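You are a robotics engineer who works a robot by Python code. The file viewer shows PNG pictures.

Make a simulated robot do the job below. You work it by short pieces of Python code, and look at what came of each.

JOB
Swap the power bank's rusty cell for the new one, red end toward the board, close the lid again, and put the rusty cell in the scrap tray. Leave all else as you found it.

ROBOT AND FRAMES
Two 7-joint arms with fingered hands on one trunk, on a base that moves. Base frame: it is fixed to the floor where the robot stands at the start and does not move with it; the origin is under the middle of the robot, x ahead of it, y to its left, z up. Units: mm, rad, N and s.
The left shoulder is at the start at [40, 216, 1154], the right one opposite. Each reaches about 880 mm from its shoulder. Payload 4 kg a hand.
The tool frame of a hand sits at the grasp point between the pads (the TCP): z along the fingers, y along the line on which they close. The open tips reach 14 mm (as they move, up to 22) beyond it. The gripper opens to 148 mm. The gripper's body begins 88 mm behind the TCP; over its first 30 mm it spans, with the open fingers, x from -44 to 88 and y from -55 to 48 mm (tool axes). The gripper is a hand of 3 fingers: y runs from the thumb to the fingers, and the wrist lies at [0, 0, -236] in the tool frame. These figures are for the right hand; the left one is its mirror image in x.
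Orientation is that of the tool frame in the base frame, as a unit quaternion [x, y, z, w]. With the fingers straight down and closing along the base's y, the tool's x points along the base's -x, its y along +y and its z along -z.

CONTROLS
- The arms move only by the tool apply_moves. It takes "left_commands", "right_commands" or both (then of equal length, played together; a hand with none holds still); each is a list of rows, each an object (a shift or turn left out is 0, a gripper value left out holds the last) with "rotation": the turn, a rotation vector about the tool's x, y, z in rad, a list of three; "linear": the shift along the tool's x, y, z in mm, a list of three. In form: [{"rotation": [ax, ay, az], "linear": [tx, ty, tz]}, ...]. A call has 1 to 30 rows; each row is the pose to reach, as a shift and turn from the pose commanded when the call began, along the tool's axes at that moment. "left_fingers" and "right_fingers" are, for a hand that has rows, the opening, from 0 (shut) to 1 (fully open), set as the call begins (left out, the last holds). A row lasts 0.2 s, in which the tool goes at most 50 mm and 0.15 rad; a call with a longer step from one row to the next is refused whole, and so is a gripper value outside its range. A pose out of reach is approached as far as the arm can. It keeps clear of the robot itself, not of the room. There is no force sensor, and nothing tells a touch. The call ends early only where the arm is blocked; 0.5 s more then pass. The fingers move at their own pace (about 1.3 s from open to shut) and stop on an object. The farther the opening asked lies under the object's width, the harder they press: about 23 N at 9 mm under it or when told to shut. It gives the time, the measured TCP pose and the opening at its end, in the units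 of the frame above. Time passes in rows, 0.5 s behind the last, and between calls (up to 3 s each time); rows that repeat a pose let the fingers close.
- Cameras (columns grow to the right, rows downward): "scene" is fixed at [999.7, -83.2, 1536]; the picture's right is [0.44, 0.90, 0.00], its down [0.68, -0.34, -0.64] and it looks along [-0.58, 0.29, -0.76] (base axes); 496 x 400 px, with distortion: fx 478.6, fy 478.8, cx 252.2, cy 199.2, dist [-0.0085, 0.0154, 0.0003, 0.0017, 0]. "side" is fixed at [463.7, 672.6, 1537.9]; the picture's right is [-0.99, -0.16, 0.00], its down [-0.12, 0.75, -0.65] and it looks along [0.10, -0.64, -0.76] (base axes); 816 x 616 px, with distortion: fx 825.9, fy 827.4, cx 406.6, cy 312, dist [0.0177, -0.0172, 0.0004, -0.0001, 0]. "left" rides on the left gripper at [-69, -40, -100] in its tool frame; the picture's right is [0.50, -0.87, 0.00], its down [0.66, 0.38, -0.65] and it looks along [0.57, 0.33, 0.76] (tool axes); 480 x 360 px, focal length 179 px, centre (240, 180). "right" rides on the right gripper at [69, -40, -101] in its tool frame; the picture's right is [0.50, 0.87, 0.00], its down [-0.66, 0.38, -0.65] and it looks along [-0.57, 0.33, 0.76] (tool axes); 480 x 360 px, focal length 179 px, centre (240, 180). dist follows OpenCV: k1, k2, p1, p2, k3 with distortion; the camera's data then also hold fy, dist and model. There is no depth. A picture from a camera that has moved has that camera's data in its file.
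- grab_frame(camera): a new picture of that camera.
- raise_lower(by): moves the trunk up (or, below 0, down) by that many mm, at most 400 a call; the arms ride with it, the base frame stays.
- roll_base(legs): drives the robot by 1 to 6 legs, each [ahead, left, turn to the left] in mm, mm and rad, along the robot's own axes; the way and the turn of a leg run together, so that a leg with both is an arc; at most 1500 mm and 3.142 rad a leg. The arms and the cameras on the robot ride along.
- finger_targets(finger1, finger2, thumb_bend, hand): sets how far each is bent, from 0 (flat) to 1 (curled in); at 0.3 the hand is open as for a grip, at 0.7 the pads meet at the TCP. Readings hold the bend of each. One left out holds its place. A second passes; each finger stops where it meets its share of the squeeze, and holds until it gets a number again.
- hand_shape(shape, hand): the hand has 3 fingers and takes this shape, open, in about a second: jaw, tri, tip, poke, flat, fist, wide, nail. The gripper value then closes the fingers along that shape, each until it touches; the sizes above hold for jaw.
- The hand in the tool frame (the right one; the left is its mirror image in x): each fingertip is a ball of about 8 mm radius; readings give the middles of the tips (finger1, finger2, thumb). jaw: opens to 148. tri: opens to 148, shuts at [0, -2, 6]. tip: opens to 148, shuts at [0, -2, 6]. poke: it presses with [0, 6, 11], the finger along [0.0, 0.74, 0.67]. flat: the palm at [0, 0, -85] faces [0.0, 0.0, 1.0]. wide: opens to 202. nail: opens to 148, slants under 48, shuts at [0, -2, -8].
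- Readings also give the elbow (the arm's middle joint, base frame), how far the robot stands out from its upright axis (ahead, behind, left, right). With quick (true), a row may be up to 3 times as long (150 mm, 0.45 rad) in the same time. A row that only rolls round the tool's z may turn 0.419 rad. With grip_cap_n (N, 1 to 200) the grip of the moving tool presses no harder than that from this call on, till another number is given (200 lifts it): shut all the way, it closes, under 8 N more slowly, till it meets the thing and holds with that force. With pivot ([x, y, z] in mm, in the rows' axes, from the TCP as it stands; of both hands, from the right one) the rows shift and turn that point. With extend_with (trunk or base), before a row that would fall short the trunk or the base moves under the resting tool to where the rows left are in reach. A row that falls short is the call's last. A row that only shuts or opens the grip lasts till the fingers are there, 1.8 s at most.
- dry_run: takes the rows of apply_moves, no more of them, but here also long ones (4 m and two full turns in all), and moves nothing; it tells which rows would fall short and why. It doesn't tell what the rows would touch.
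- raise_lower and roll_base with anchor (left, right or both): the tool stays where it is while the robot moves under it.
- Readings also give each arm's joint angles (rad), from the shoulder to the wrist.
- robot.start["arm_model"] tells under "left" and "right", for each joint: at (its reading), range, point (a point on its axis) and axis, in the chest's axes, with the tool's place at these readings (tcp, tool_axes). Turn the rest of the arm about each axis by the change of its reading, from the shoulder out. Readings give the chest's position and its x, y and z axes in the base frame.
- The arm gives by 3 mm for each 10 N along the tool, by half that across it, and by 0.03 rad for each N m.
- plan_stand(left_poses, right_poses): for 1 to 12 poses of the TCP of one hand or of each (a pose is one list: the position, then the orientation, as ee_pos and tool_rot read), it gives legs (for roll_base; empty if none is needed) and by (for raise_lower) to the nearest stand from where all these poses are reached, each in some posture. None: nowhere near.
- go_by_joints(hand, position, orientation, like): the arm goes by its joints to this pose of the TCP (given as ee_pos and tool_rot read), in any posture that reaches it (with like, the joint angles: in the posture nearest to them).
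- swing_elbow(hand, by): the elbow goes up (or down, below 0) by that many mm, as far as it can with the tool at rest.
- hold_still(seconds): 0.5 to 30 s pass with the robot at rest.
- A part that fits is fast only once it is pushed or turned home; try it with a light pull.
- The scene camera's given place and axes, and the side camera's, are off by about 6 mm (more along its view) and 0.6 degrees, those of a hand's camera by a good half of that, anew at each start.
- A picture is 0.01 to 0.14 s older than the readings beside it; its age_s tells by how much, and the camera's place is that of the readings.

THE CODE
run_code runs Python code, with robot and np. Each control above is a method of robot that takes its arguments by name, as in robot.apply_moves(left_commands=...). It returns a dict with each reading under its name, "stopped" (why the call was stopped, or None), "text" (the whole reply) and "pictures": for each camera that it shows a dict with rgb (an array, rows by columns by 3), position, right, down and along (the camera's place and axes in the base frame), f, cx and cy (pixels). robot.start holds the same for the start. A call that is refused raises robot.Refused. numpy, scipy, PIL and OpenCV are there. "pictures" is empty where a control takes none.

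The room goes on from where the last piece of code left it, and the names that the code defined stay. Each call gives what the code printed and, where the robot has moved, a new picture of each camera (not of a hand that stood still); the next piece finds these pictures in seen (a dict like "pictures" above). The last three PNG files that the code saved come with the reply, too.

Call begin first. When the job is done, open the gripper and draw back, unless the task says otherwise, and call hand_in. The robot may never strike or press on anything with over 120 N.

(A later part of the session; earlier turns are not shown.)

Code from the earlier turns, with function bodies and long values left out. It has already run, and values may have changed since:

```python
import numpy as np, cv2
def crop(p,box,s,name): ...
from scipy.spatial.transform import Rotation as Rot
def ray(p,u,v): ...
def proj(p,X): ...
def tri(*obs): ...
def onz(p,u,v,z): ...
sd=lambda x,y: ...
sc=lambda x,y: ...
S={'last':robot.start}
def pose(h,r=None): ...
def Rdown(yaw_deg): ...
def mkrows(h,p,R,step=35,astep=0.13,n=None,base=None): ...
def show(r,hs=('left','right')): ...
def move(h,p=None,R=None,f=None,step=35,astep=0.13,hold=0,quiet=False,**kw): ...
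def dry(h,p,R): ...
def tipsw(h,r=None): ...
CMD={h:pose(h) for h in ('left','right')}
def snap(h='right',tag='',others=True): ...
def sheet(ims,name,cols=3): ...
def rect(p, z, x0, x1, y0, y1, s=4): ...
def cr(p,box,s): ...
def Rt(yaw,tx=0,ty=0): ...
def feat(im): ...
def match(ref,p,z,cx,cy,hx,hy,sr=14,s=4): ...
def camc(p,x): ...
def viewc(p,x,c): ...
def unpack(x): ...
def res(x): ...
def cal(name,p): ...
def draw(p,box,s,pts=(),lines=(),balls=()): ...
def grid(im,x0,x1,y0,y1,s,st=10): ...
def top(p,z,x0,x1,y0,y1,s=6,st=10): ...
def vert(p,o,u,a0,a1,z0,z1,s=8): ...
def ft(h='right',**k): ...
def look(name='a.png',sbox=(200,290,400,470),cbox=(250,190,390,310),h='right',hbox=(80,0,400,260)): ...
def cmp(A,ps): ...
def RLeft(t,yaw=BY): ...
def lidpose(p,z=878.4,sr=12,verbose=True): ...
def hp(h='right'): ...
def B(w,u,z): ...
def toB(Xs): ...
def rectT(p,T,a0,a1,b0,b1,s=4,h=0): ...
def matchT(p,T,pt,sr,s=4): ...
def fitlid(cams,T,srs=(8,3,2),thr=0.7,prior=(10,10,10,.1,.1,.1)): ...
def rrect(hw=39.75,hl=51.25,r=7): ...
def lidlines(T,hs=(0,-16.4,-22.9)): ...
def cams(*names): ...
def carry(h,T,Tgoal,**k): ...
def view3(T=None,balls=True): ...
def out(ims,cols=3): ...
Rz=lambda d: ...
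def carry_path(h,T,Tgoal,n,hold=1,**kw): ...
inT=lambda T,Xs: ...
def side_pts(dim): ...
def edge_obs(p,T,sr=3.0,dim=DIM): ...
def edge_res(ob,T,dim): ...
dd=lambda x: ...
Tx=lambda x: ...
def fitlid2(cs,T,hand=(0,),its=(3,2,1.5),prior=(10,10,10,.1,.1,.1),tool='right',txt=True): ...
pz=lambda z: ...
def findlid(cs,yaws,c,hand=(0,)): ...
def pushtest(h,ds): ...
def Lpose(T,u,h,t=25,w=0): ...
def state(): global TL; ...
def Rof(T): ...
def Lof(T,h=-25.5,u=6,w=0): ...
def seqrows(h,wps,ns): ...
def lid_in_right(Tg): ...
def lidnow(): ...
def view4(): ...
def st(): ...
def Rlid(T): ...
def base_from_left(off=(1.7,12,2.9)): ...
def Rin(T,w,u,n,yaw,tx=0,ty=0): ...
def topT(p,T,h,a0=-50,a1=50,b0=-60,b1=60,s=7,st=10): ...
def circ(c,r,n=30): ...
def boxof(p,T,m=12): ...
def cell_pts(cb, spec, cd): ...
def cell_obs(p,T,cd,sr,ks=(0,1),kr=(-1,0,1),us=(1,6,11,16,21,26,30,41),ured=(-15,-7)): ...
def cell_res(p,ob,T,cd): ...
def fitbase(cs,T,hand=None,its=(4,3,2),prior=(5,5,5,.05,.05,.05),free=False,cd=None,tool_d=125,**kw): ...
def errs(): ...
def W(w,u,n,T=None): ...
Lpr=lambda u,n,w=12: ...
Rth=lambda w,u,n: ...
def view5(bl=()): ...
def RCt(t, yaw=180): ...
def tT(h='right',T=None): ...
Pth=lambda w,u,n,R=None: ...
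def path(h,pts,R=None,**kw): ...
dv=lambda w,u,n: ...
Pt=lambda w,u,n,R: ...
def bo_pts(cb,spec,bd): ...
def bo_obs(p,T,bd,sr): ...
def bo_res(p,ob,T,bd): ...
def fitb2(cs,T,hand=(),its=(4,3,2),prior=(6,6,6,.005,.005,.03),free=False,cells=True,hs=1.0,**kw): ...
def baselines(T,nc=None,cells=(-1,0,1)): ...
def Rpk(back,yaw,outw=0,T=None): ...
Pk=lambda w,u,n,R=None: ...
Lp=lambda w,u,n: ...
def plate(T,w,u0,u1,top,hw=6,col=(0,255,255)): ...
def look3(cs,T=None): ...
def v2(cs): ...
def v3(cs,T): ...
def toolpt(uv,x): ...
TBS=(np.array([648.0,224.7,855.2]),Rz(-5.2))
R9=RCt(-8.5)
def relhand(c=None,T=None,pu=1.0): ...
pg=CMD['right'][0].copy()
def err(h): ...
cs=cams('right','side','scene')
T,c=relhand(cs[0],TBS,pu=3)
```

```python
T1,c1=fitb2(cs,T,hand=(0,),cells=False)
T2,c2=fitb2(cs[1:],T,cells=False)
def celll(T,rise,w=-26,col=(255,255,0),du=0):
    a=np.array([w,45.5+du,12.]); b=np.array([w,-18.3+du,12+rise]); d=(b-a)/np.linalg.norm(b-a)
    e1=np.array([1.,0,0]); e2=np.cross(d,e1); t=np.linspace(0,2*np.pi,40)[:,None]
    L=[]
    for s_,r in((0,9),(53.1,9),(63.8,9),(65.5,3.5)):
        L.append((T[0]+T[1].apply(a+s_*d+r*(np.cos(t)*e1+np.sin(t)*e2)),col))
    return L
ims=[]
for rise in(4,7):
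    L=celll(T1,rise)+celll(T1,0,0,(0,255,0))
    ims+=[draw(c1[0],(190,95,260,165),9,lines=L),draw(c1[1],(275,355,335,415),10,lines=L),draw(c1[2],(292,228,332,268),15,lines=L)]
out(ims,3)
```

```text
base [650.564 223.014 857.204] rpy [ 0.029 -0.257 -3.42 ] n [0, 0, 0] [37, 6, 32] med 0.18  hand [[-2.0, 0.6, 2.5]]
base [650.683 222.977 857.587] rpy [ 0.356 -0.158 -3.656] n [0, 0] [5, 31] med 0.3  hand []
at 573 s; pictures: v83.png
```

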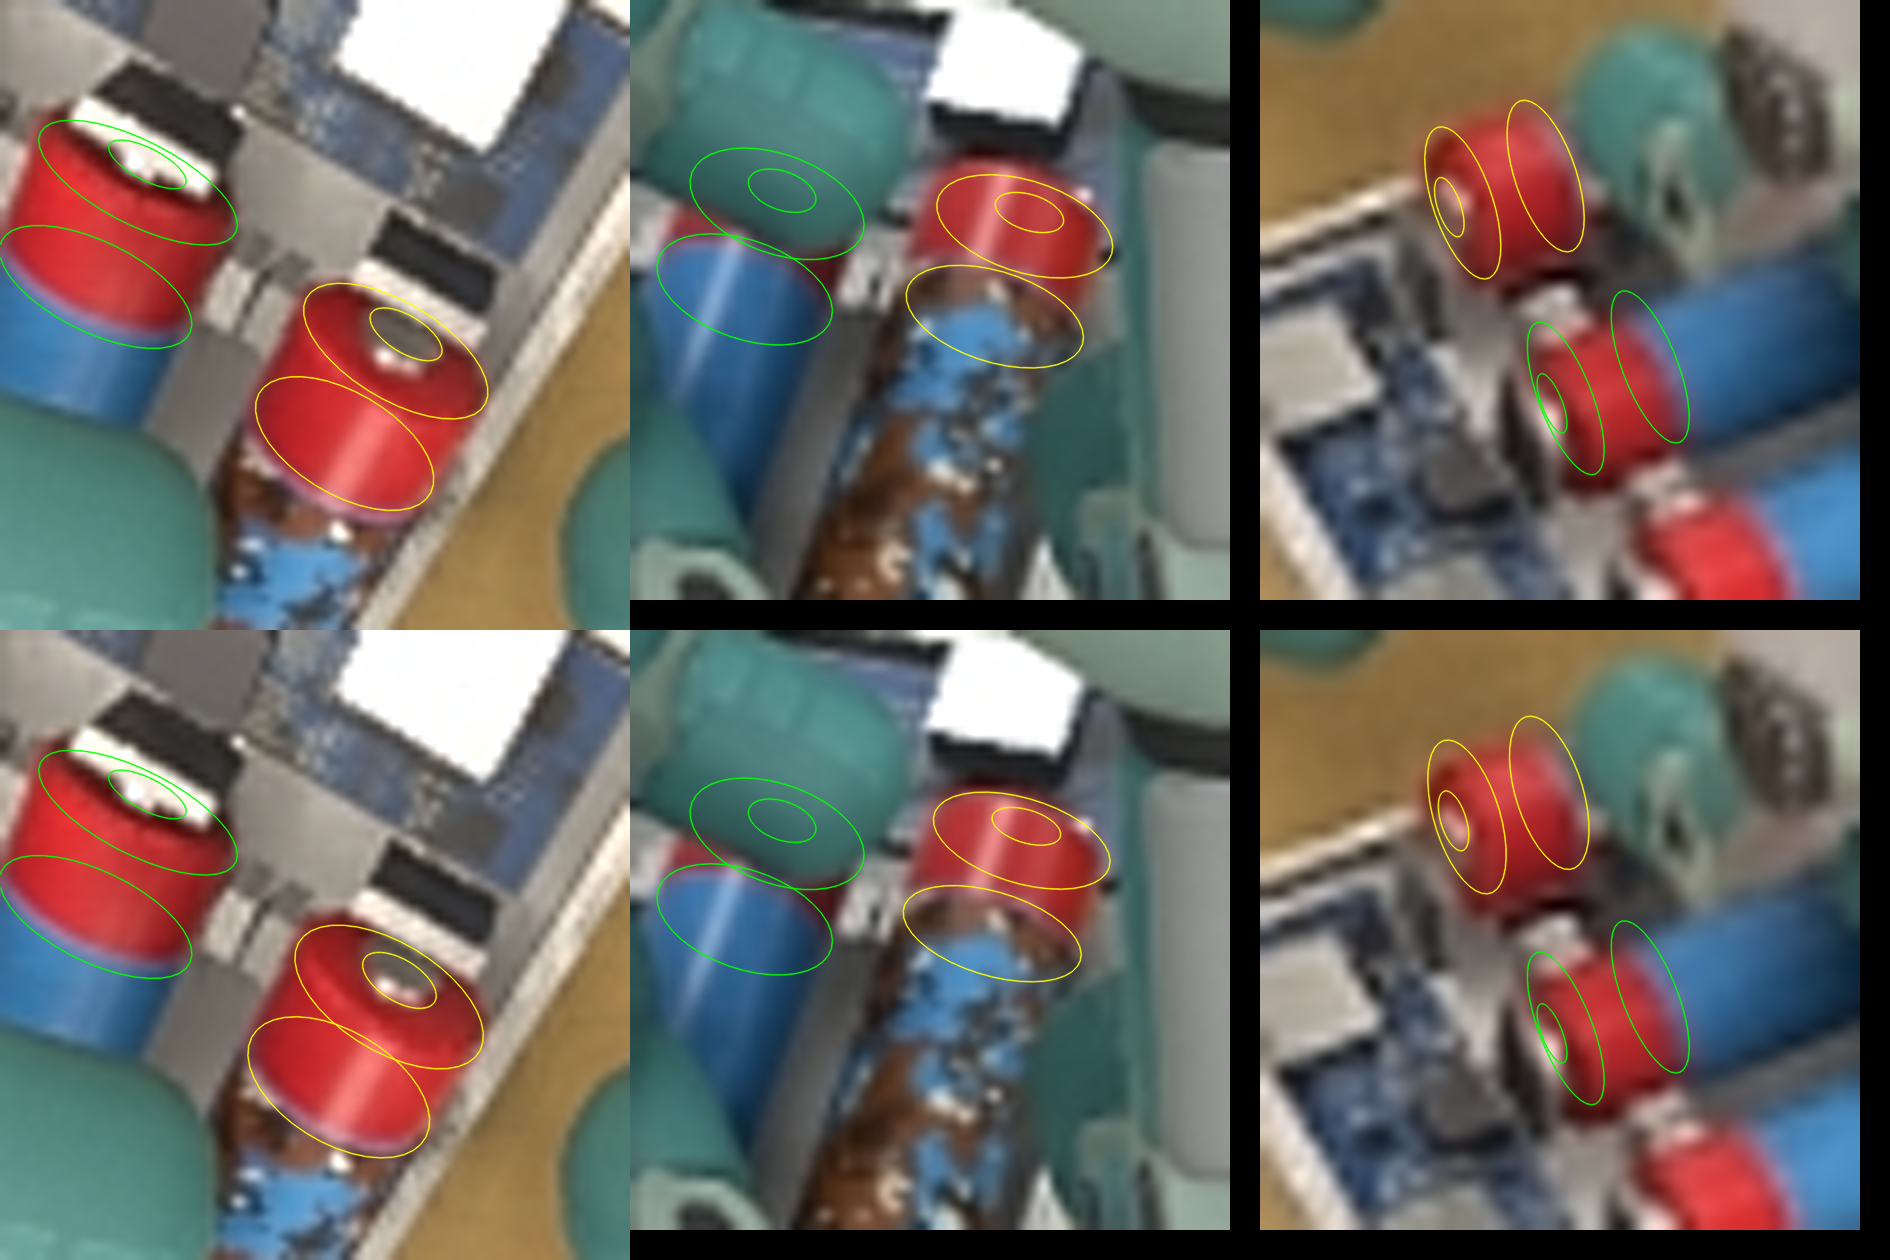

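```python
TN=T
move('right',Pt(-6.5,-8,32,R9),hold=2,quiet=True)
print(err('right'))
cs=cams('right','side','scene')
TN,c=relhand(cs[0],TN,pu=3)
out([draw(cs[0],(170,70,310,210),6,lines=celll(TN,7)+baselines(TN,cells=(0,))),cr(cs[1],(260,345,350,455),8),cr(cs[2],(280,215,360,285),11)],3)
```

```text
[-0.4 -0.2  2.6]
base [652.012 222.076 854.043] rpy [-0.083 -0.034 -3.446] n [0] [23] med 0.13  hand []
  tcp [-32.5  -5.   25. ] tips [[-47.0, -25.6, 31.1], [-45.0, 16.4, 31.4], [-10.3, -6.1, 36.1]] [[21.1, 12.8, -8.1], [-20.9, 12.2, -8.3], [0.4, -23.6, -7.8]]
at 574 s; pictures: scene, right, side, v84.png
```

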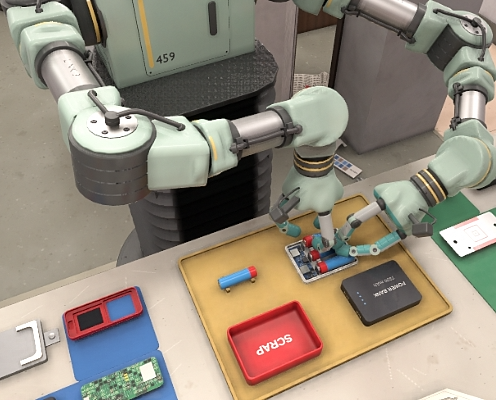

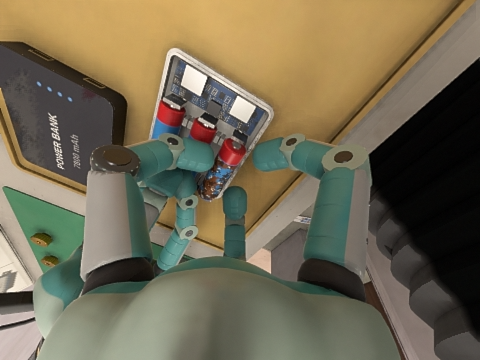

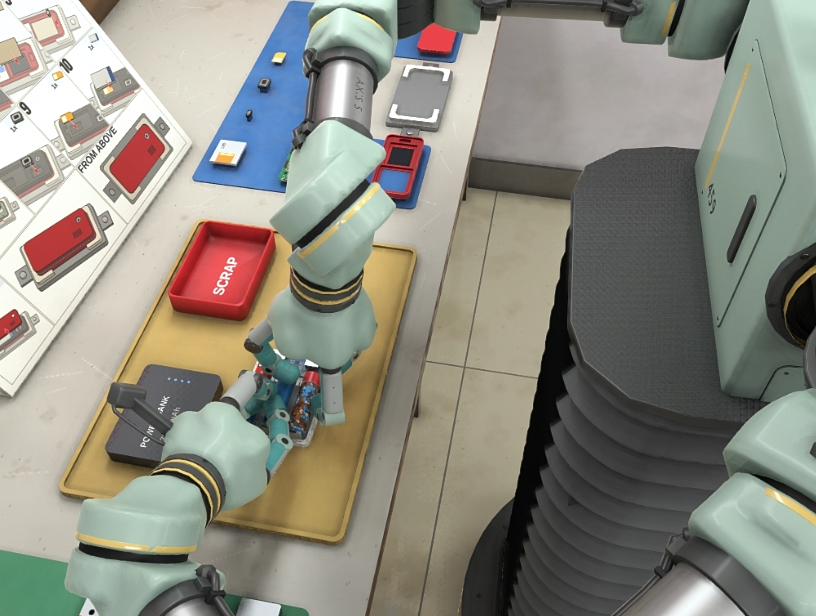

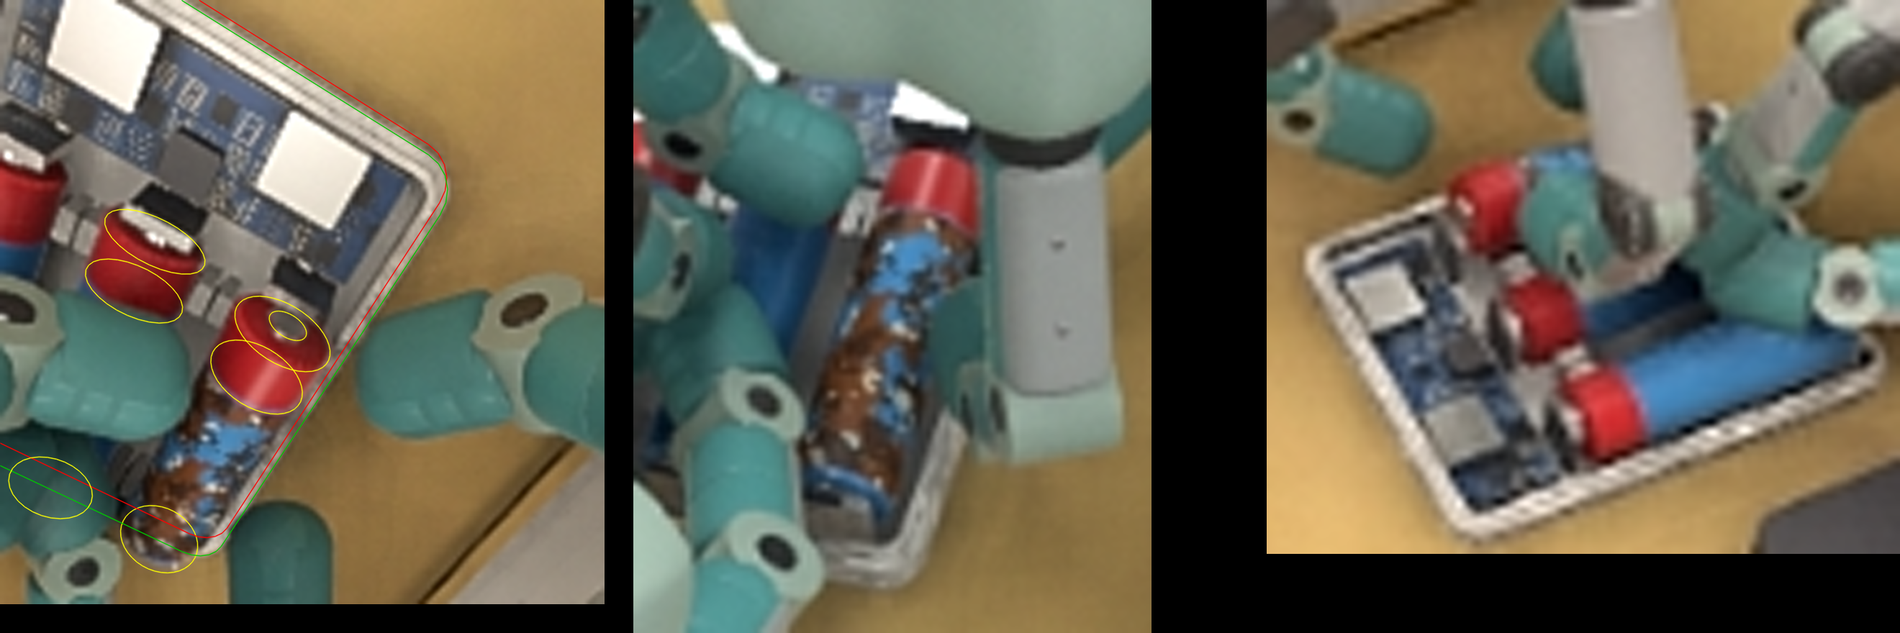

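```python
move('right',Pt(-6.5,-8,24),hold=1,quiet=True) if False else None
for n in (24,20.5):
    move('right',Pt(-6.5,-8,n,R9),hold=1,quiet=True); print(n,err('right'),S['last']['right_fingertips'])
pg=CMD['right'][0].copy()
move('right',pg,f=0.0,hold=5,quiet=True)
print(err('right'),S['last']['right_grip_width'],S['last']['right_fingertips'])
cs=cams('right','side','scene')
TN,c=relhand(cs[0],TN,pu=3)
out([draw(cs[0],(170,70,310,210),6,lines=celll(TN,7)+baselines(TN,cells=(0,))),cr(cs[1],(260,345,350,455),8),cr(cs[2],(280,215,360,285),11)],3)
```

```text
24 [-0.4  0.9  0.5] [[21.1, 12.8, -8.1], [-20.9, 12.2, -8.3], [0.4, -23.6, -7.8]]
20.5 [ 0.8 -1.   2.6] [[21.1, 12.8, -8.1], [-20.9, 12.2, -8.3], [-0.2, -23.1, -9.5]]
[-0.5  0.7  2. ] 14.5 [[8.5, 7.6, -10.9], [-4.0, 8.1, -7.8], [0.0, -20.4, -7.3]]
base [651.514 222.106 853.898] rpy [-0.1   -0.034 -3.305] n [0] [17] med 0.07  hand []
  tcp [-32.  -4.  13.] tips [[-41.4, -12.2, 22.7], [-41.1, 0.3, 19.5], [-12.9, -4.7, 23.2]] [[8.5, 7.6, -10.9], [-4.0, 8.1, -7.8], [0.0, -20.4, -7.3]]
at 577 s; pictures: scene, right, side, v85.png
```

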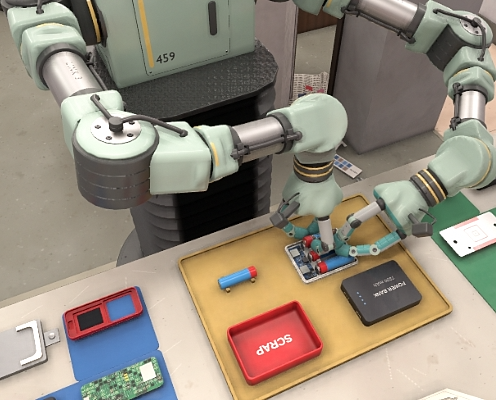

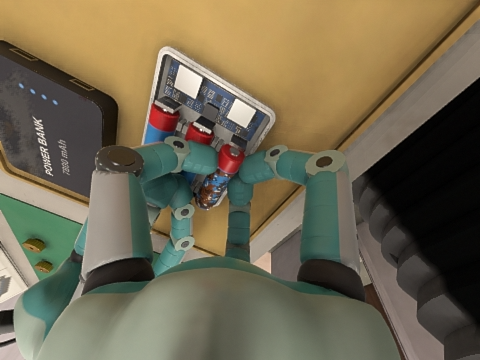

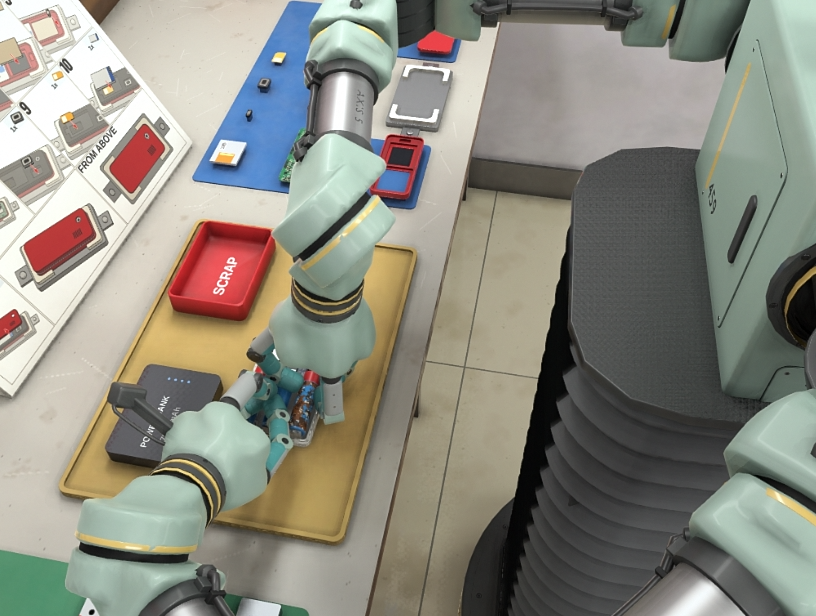

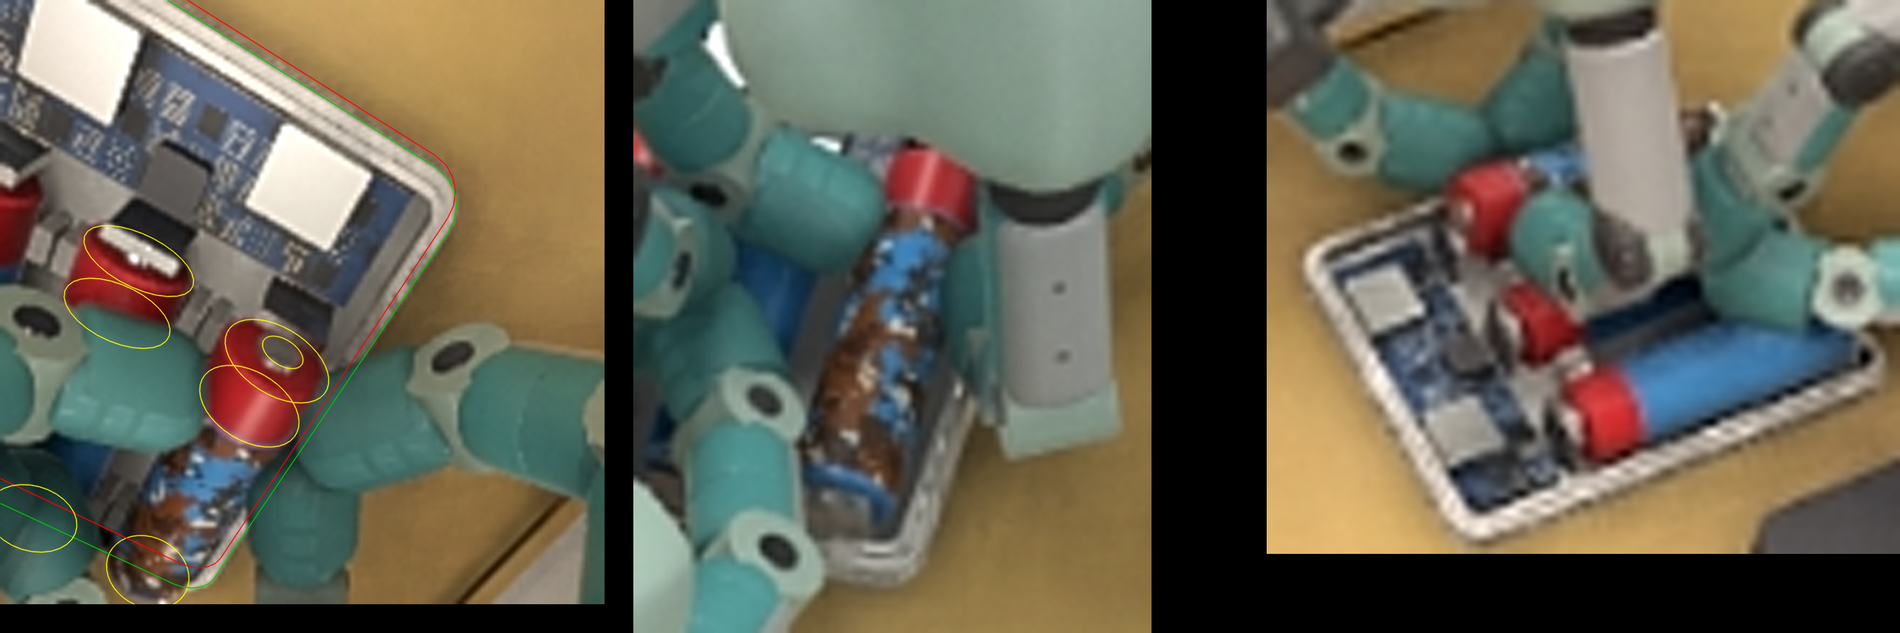

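```python
for d in ((1.5,0,4),(2,0.5,8)):
    move('right',pg+dv(*d),quiet=True); print(d,err('right'),S['last']['right_grip_width'],S['last']['right_fingertips'])
    if S['last']['right_grip_width']<10: break
cs=cams('right','side','scene')
TN2,c=relhand(cs[0],TN,pu=3)
out([draw(cs[0],(170,70,310,210),6,lines=celll(TN2,7)+baselines(TN2,cells=(0,))),cr(cs[1],(260,345,350,455),8),cr(cs[2],(280,215,360,285),11)],3)
```

```text
(1.5, 0, 4) [-0.2  0.2 -1.5] 12.0 [[9.0, 8.5, -9.6], [-4.0, 8.1, -7.8], [-0.4, -19.8, -8.1]]
(2, 0.5, 8) [-0.6 -1.7 -4.3] 12.1 [[9.0, 8.5, -9.6], [-4.0, 8.1, -7.8], [-0.4, -19.8, -8.1]]
base [653.164 222.021 855.304] rpy [-0.11  -0.032 -2.256] n [0] [16] med 0.18  hand []
  tcp [-32.   -5.4  13.3] tips [[-42.2, -13.9, 21.6], [-40.9, -0.9, 19.9], [-13.5, -6.0, 24.1]] [[9.0, 8.5, -9.6], [-4.0, 8.1, -7.8], [-0.4, -19.8, -8.1]]
at 579 s; pictures: scene, side, v86.png
```

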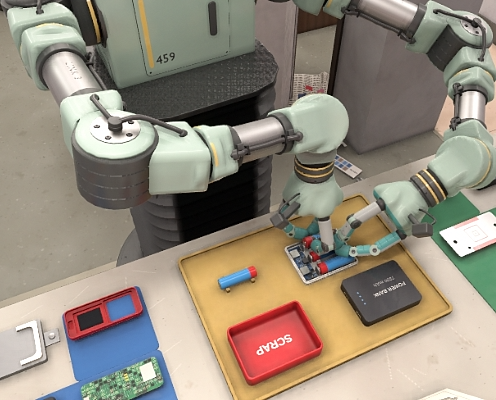

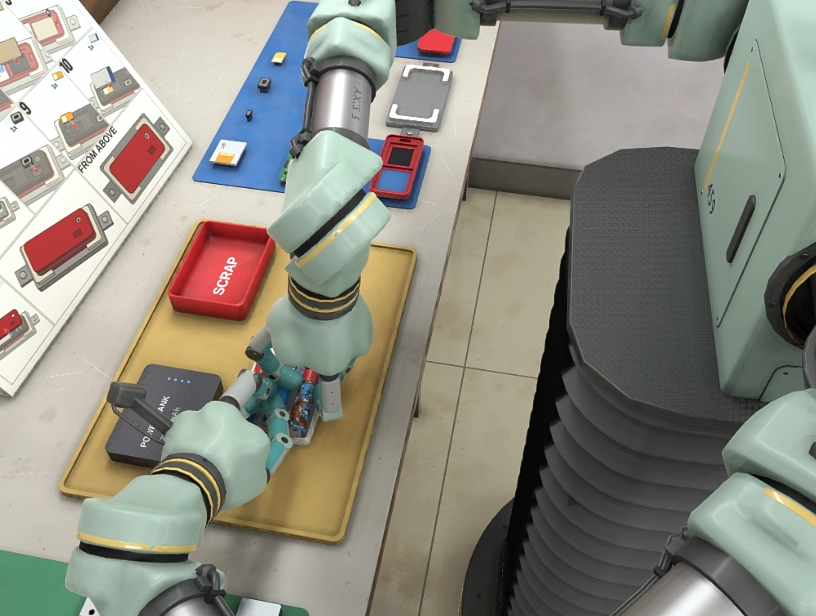

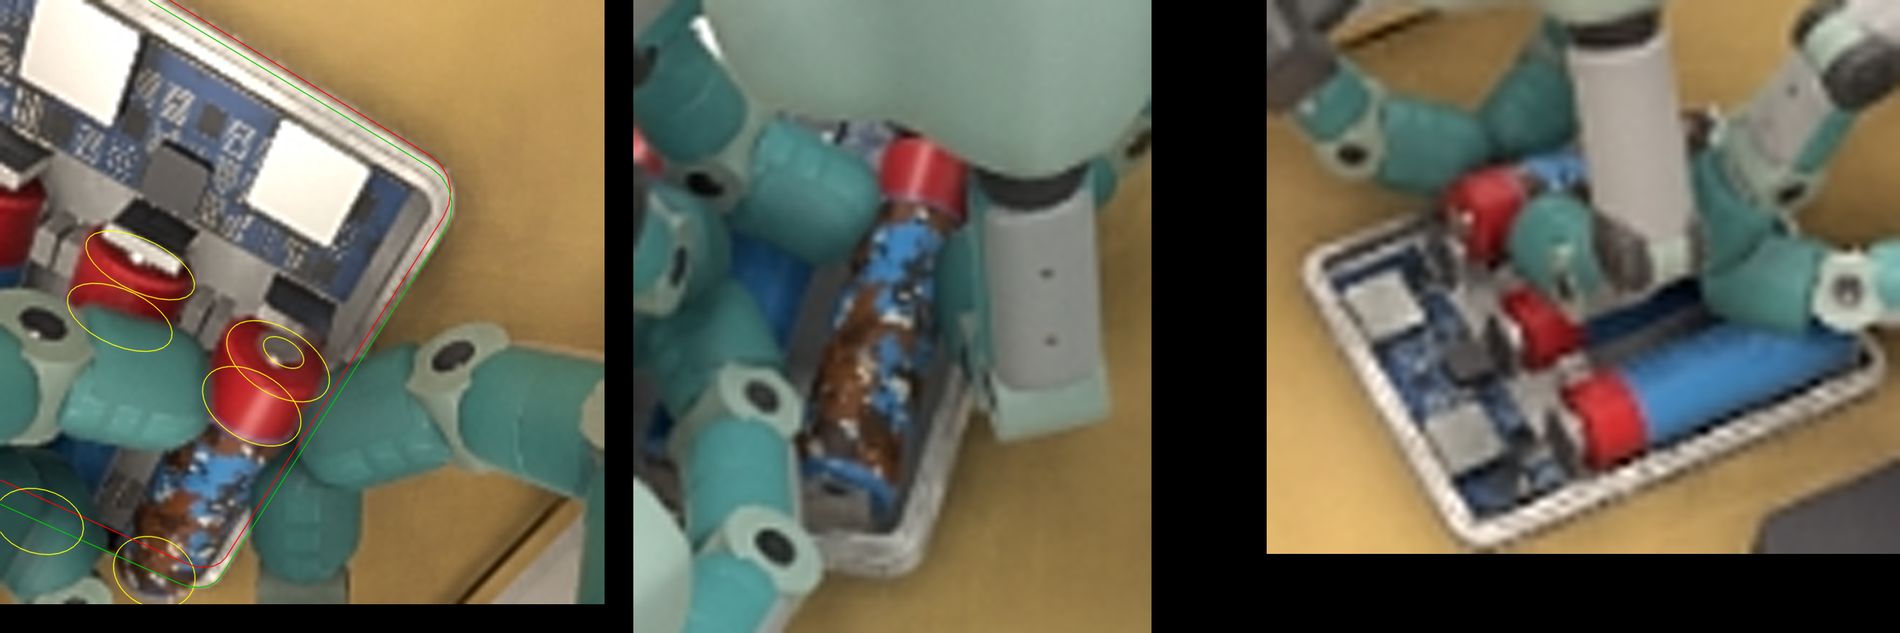

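```python
def look(T=None,rise=7,pu=3):
    cs=cams('right','side','scene')
    T,c=relhand(cs[0],T or TN,pu=pu)
    return T,cs,[draw(cs[0],(170,70,310,210),6,lines=celll(T,rise)+baselines(T,cells=(0,))),cr(cs[1],(260,345,350,455),8),cr(cs[2],(280,215,360,285),11)]
ims=[]
for d in ((1,0,1),(1,0,-3)):
    move('right',pg+dv(*d),quiet=True); print(d,err('right'),S['last']['right_grip_width'],S['last']['right_fingertips'])
    TN2,cs,im=look(); ims+=im
out(ims,3)
```

```text
(1, 0, 1) [ 0.1 -0.7  2.2] 12.2 [[9.0, 8.5, -9.6], [-4.0, 8.1, -7.8], [-0.4, -19.8, -8.1]]
base [652.848 219.773 854.31 ] rpy [-0.107 -0.038 -2.614] n [0] [18] med 0.07  hand []
  tcp [-31.9  -2.9  13.8] tips [[-42.2, -11.4, 22.0], [-40.9, 1.6, 20.3], [-13.6, -3.4, 24.7]] [[9.0, 8.5, -9.6], [-4.0, 8.1, -7.8], [-0.4, -19.8, -8.1]]
(1, 0, -3) [2.  0.  4.2] 12.1 [[9.0, 8.5, -9.6], [-4.0, 8.1, -7.8], [-0.4, -19.8, -8.1]]
base [652.943 222.024 854.069] rpy [-0.139 -0.033 -2.452] n [0] [17] med 0.2  hand []
  tcp [-30.1  -4.3  12. ] tips [[-40.4, -12.9, 20.2], [-39.1, 0.1, 18.5], [-11.7, -4.9, 23.0]] [[9.0, 8.5, -9.6], [-4.0, 8.1, -7.8], [-0.4, -19.8, -8.1]]
at 580 s; pictures: scene, side, v87.png
```

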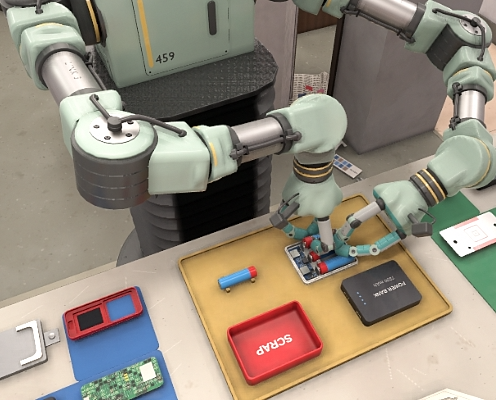

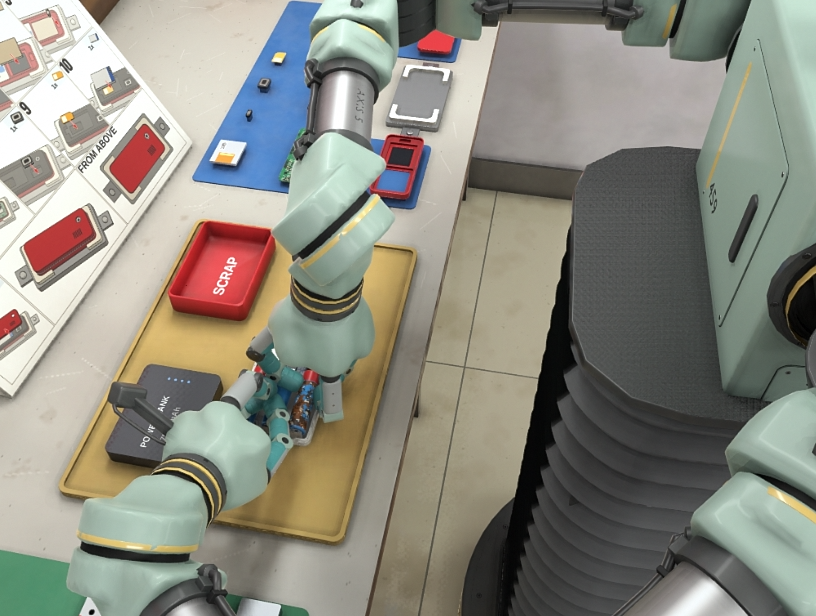

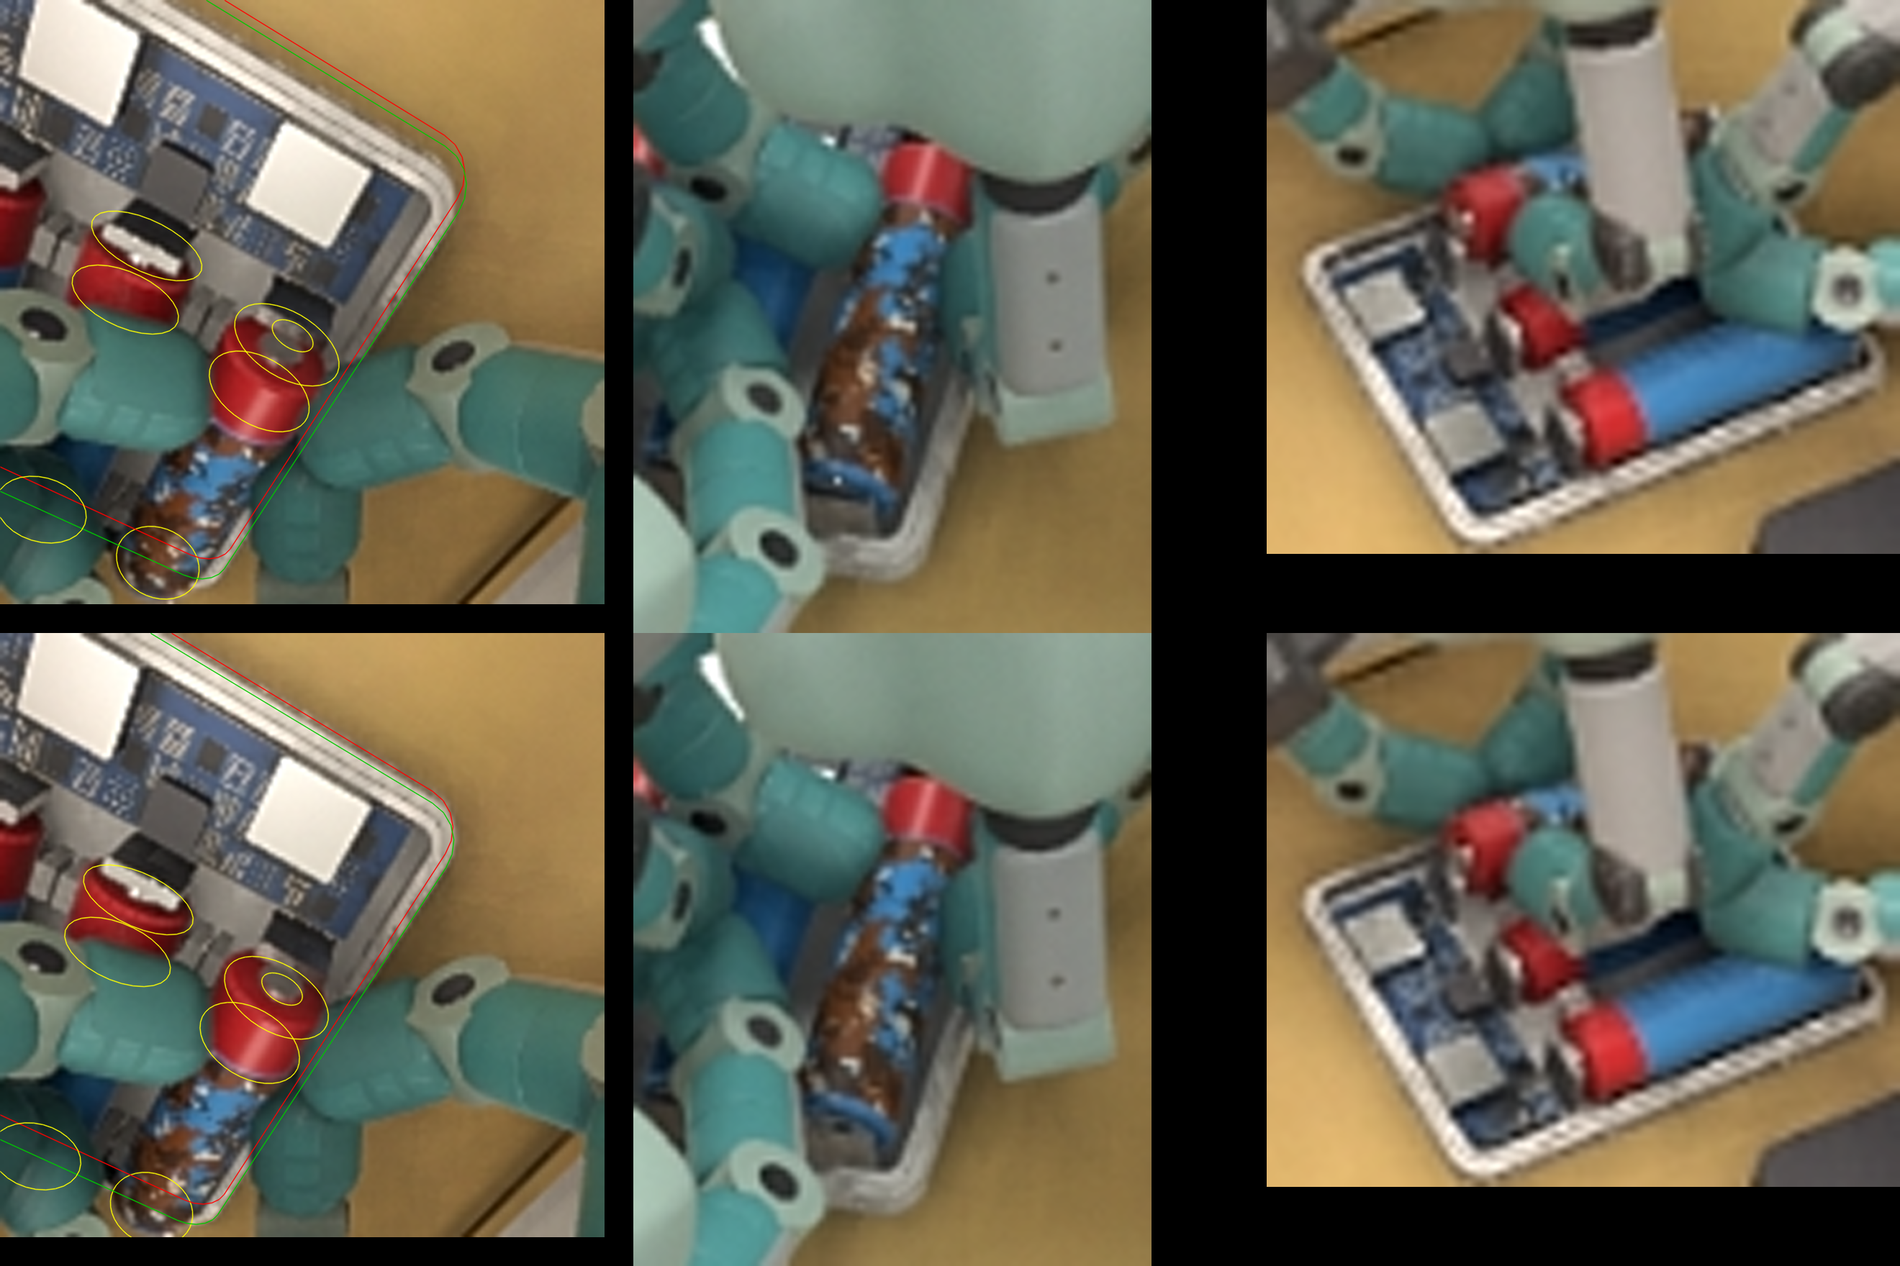

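```python
GP=np.array([0,-5.8,-3.])
gp0=pg+R9.apply(GP)
def Rp(a,R=None): return Rot.from_rotvec(TBS[1].apply([np.radians(a),0,0]))*(R or R9)
def gmove(d,a,**k):
    R=Rp(a); move('right',gp0+dv(*d)-R.apply(GP),R,quiet=True,astep=0.05,**k)
    print(d,a,err('right'),S['last']['right_grip_width'],S['last']['right_fingertips'])
ims=[]
for d,a in (((1.5,0,-1.5),5),((1.5,0,-1),10)):
    gmove(d,a)
    TN2,cs,im=look(rise=5); ims+=im
out(ims,3)
```

```text
(1.5, 0, -1.5) 5 [ 1.7 -0.2  2.4] 12.1 [[9.9, 8.3, -10.4], [-4.0, 8.1, -7.8], [-0.4, -19.8, -8.1]]
base [651.635 224.153 854.562] rpy [-0.109 -0.028 -2.515] n [0] [16] med 0.11  hand []
  tcp [-28.4  -6.3  11.2] tips [[-38.6, -16.6, 19.4], [-37.4, -2.6, 18.1], [-10.1, -7.6, 22.2]] [[9.9, 8.3, -10.4], [-4.0, 8.1, -7.8], [-0.4, -19.8, -8.1]]
(1.5, 0, -1) 10 [ 1.8 -0.1  1.7] 11.8 [[9.6, 8.0, -10.4], [-2.5, 8.9, -7.3], [-0.1, -20.2, -9.3]]
base [652.024 225.479 853.435] rpy [-0.086 -0.026 -2.697] n [0] [13] med 0.16  hand []
  tcp [-28.6  -7.4  12.2] tips [[-38.5, -18.0, 19.4], [-38.5, -5.5, 18.3], [-10.2, -10.0, 24.4]] [[9.6, 8.0, -10.4], [-2.5, 8.9, -7.3], [-0.1, -20.2, -9.3]]
at 581 s; pictures: scene, right, side, v88.png
```

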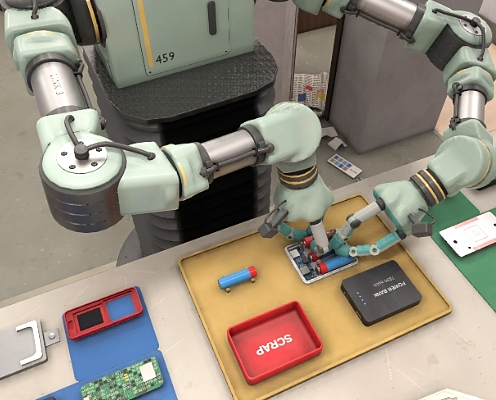

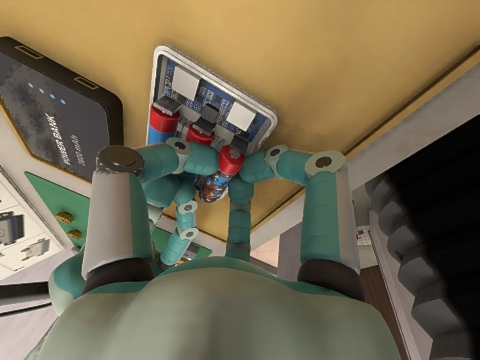

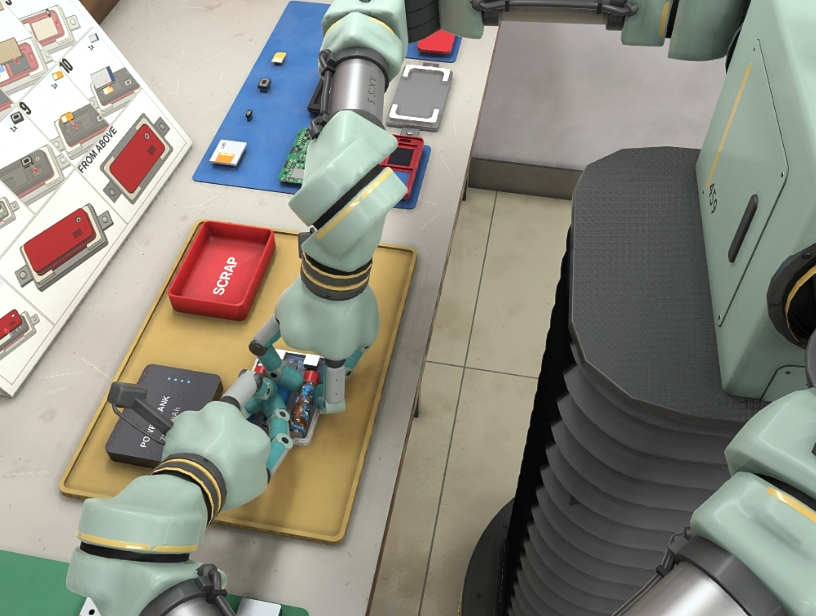

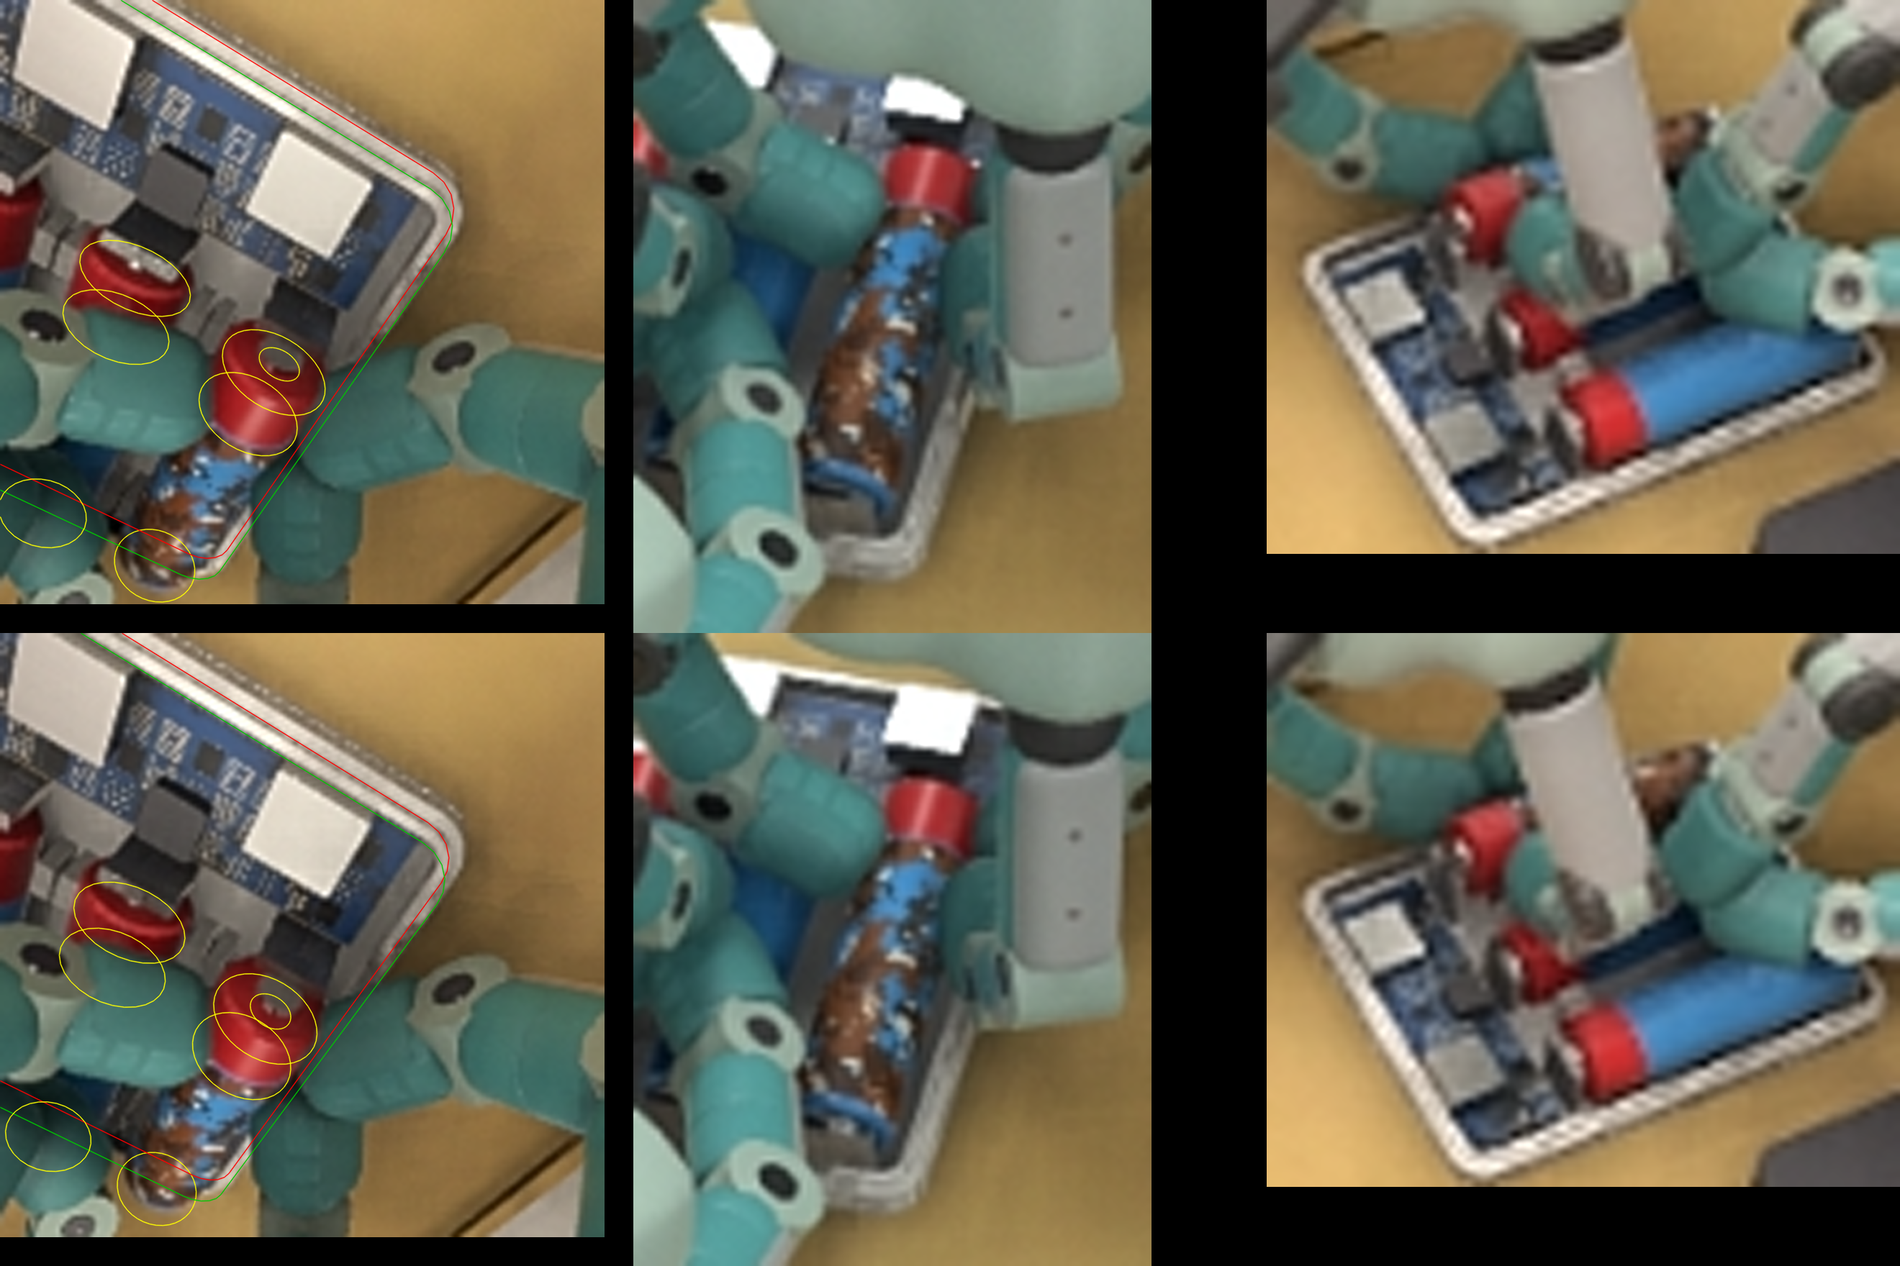

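```python
ims=[]
gmove((1,0,3.5),10)
TN2,cs,im=look(rise=7); ims+=im
gmove((1,0,1),10)
move('right',f=0.19,hold=3,quiet=True); print(err('right'),S['last']['right_grip_width'],S['last']['right_fingertips'])
move('right',CMD['right'][0]+dv(0,0,25),step=8,quiet=True)
TN2,cs,im=look(rise=7); ims+=im
out(ims,3)
```

```text
(1, 0, 3.5) 10 [ 2.  -0.1 -2.4] 11.2 [[9.6, 8.0, -10.4], [-2.5, 8.9, -7.3], [-0.2, -19.5, -7.5]]
base [651.602 226.108 853.974] rpy [-0.1   -0.026 -2.61 ] n [0] [13] med 0.09  hand []
  tcp [-28.5  -7.9  12. ] tips [[-38.4, -18.5, 19.3], [-38.3, -6.0, 18.2], [-10.4, -10.2, 22.3]] [[9.6, 8.0, -10.4], [-2.5, 8.9, -7.3], [-0.2, -19.5, -7.5]]
(1, 0, 1) 10 [ 2.  -0.1 -0. ] 11.2 [[9.6, 8.0, -10.4], [-2.5, 8.9, -7.3], [-0.3, -19.5, -8.7]]
[-0.9 -1.2  2. ] 31.5 [[17.9, 10.8, -8.9], [-19.0, 10.7, -8.1], [-0.3, -25.5, -9.3]]
base [652.783 222.038 854.417] rpy [-0.112 -0.033 -2.529] n [0] [27] med 0.13  hand []
  tcp [-32.2  -4.9  37.3] tips [[-45.0, -23.3, 41.3], [-43.1, 13.2, 47.0], [-12.2, -7.9, 49.2]] [[17.9, 10.8, -8.9], [-19.0, 10.7, -8.1], [-0.1, -21.6, -9.0]]
at 586 s; pictures: scene, right, side, v89.png
```

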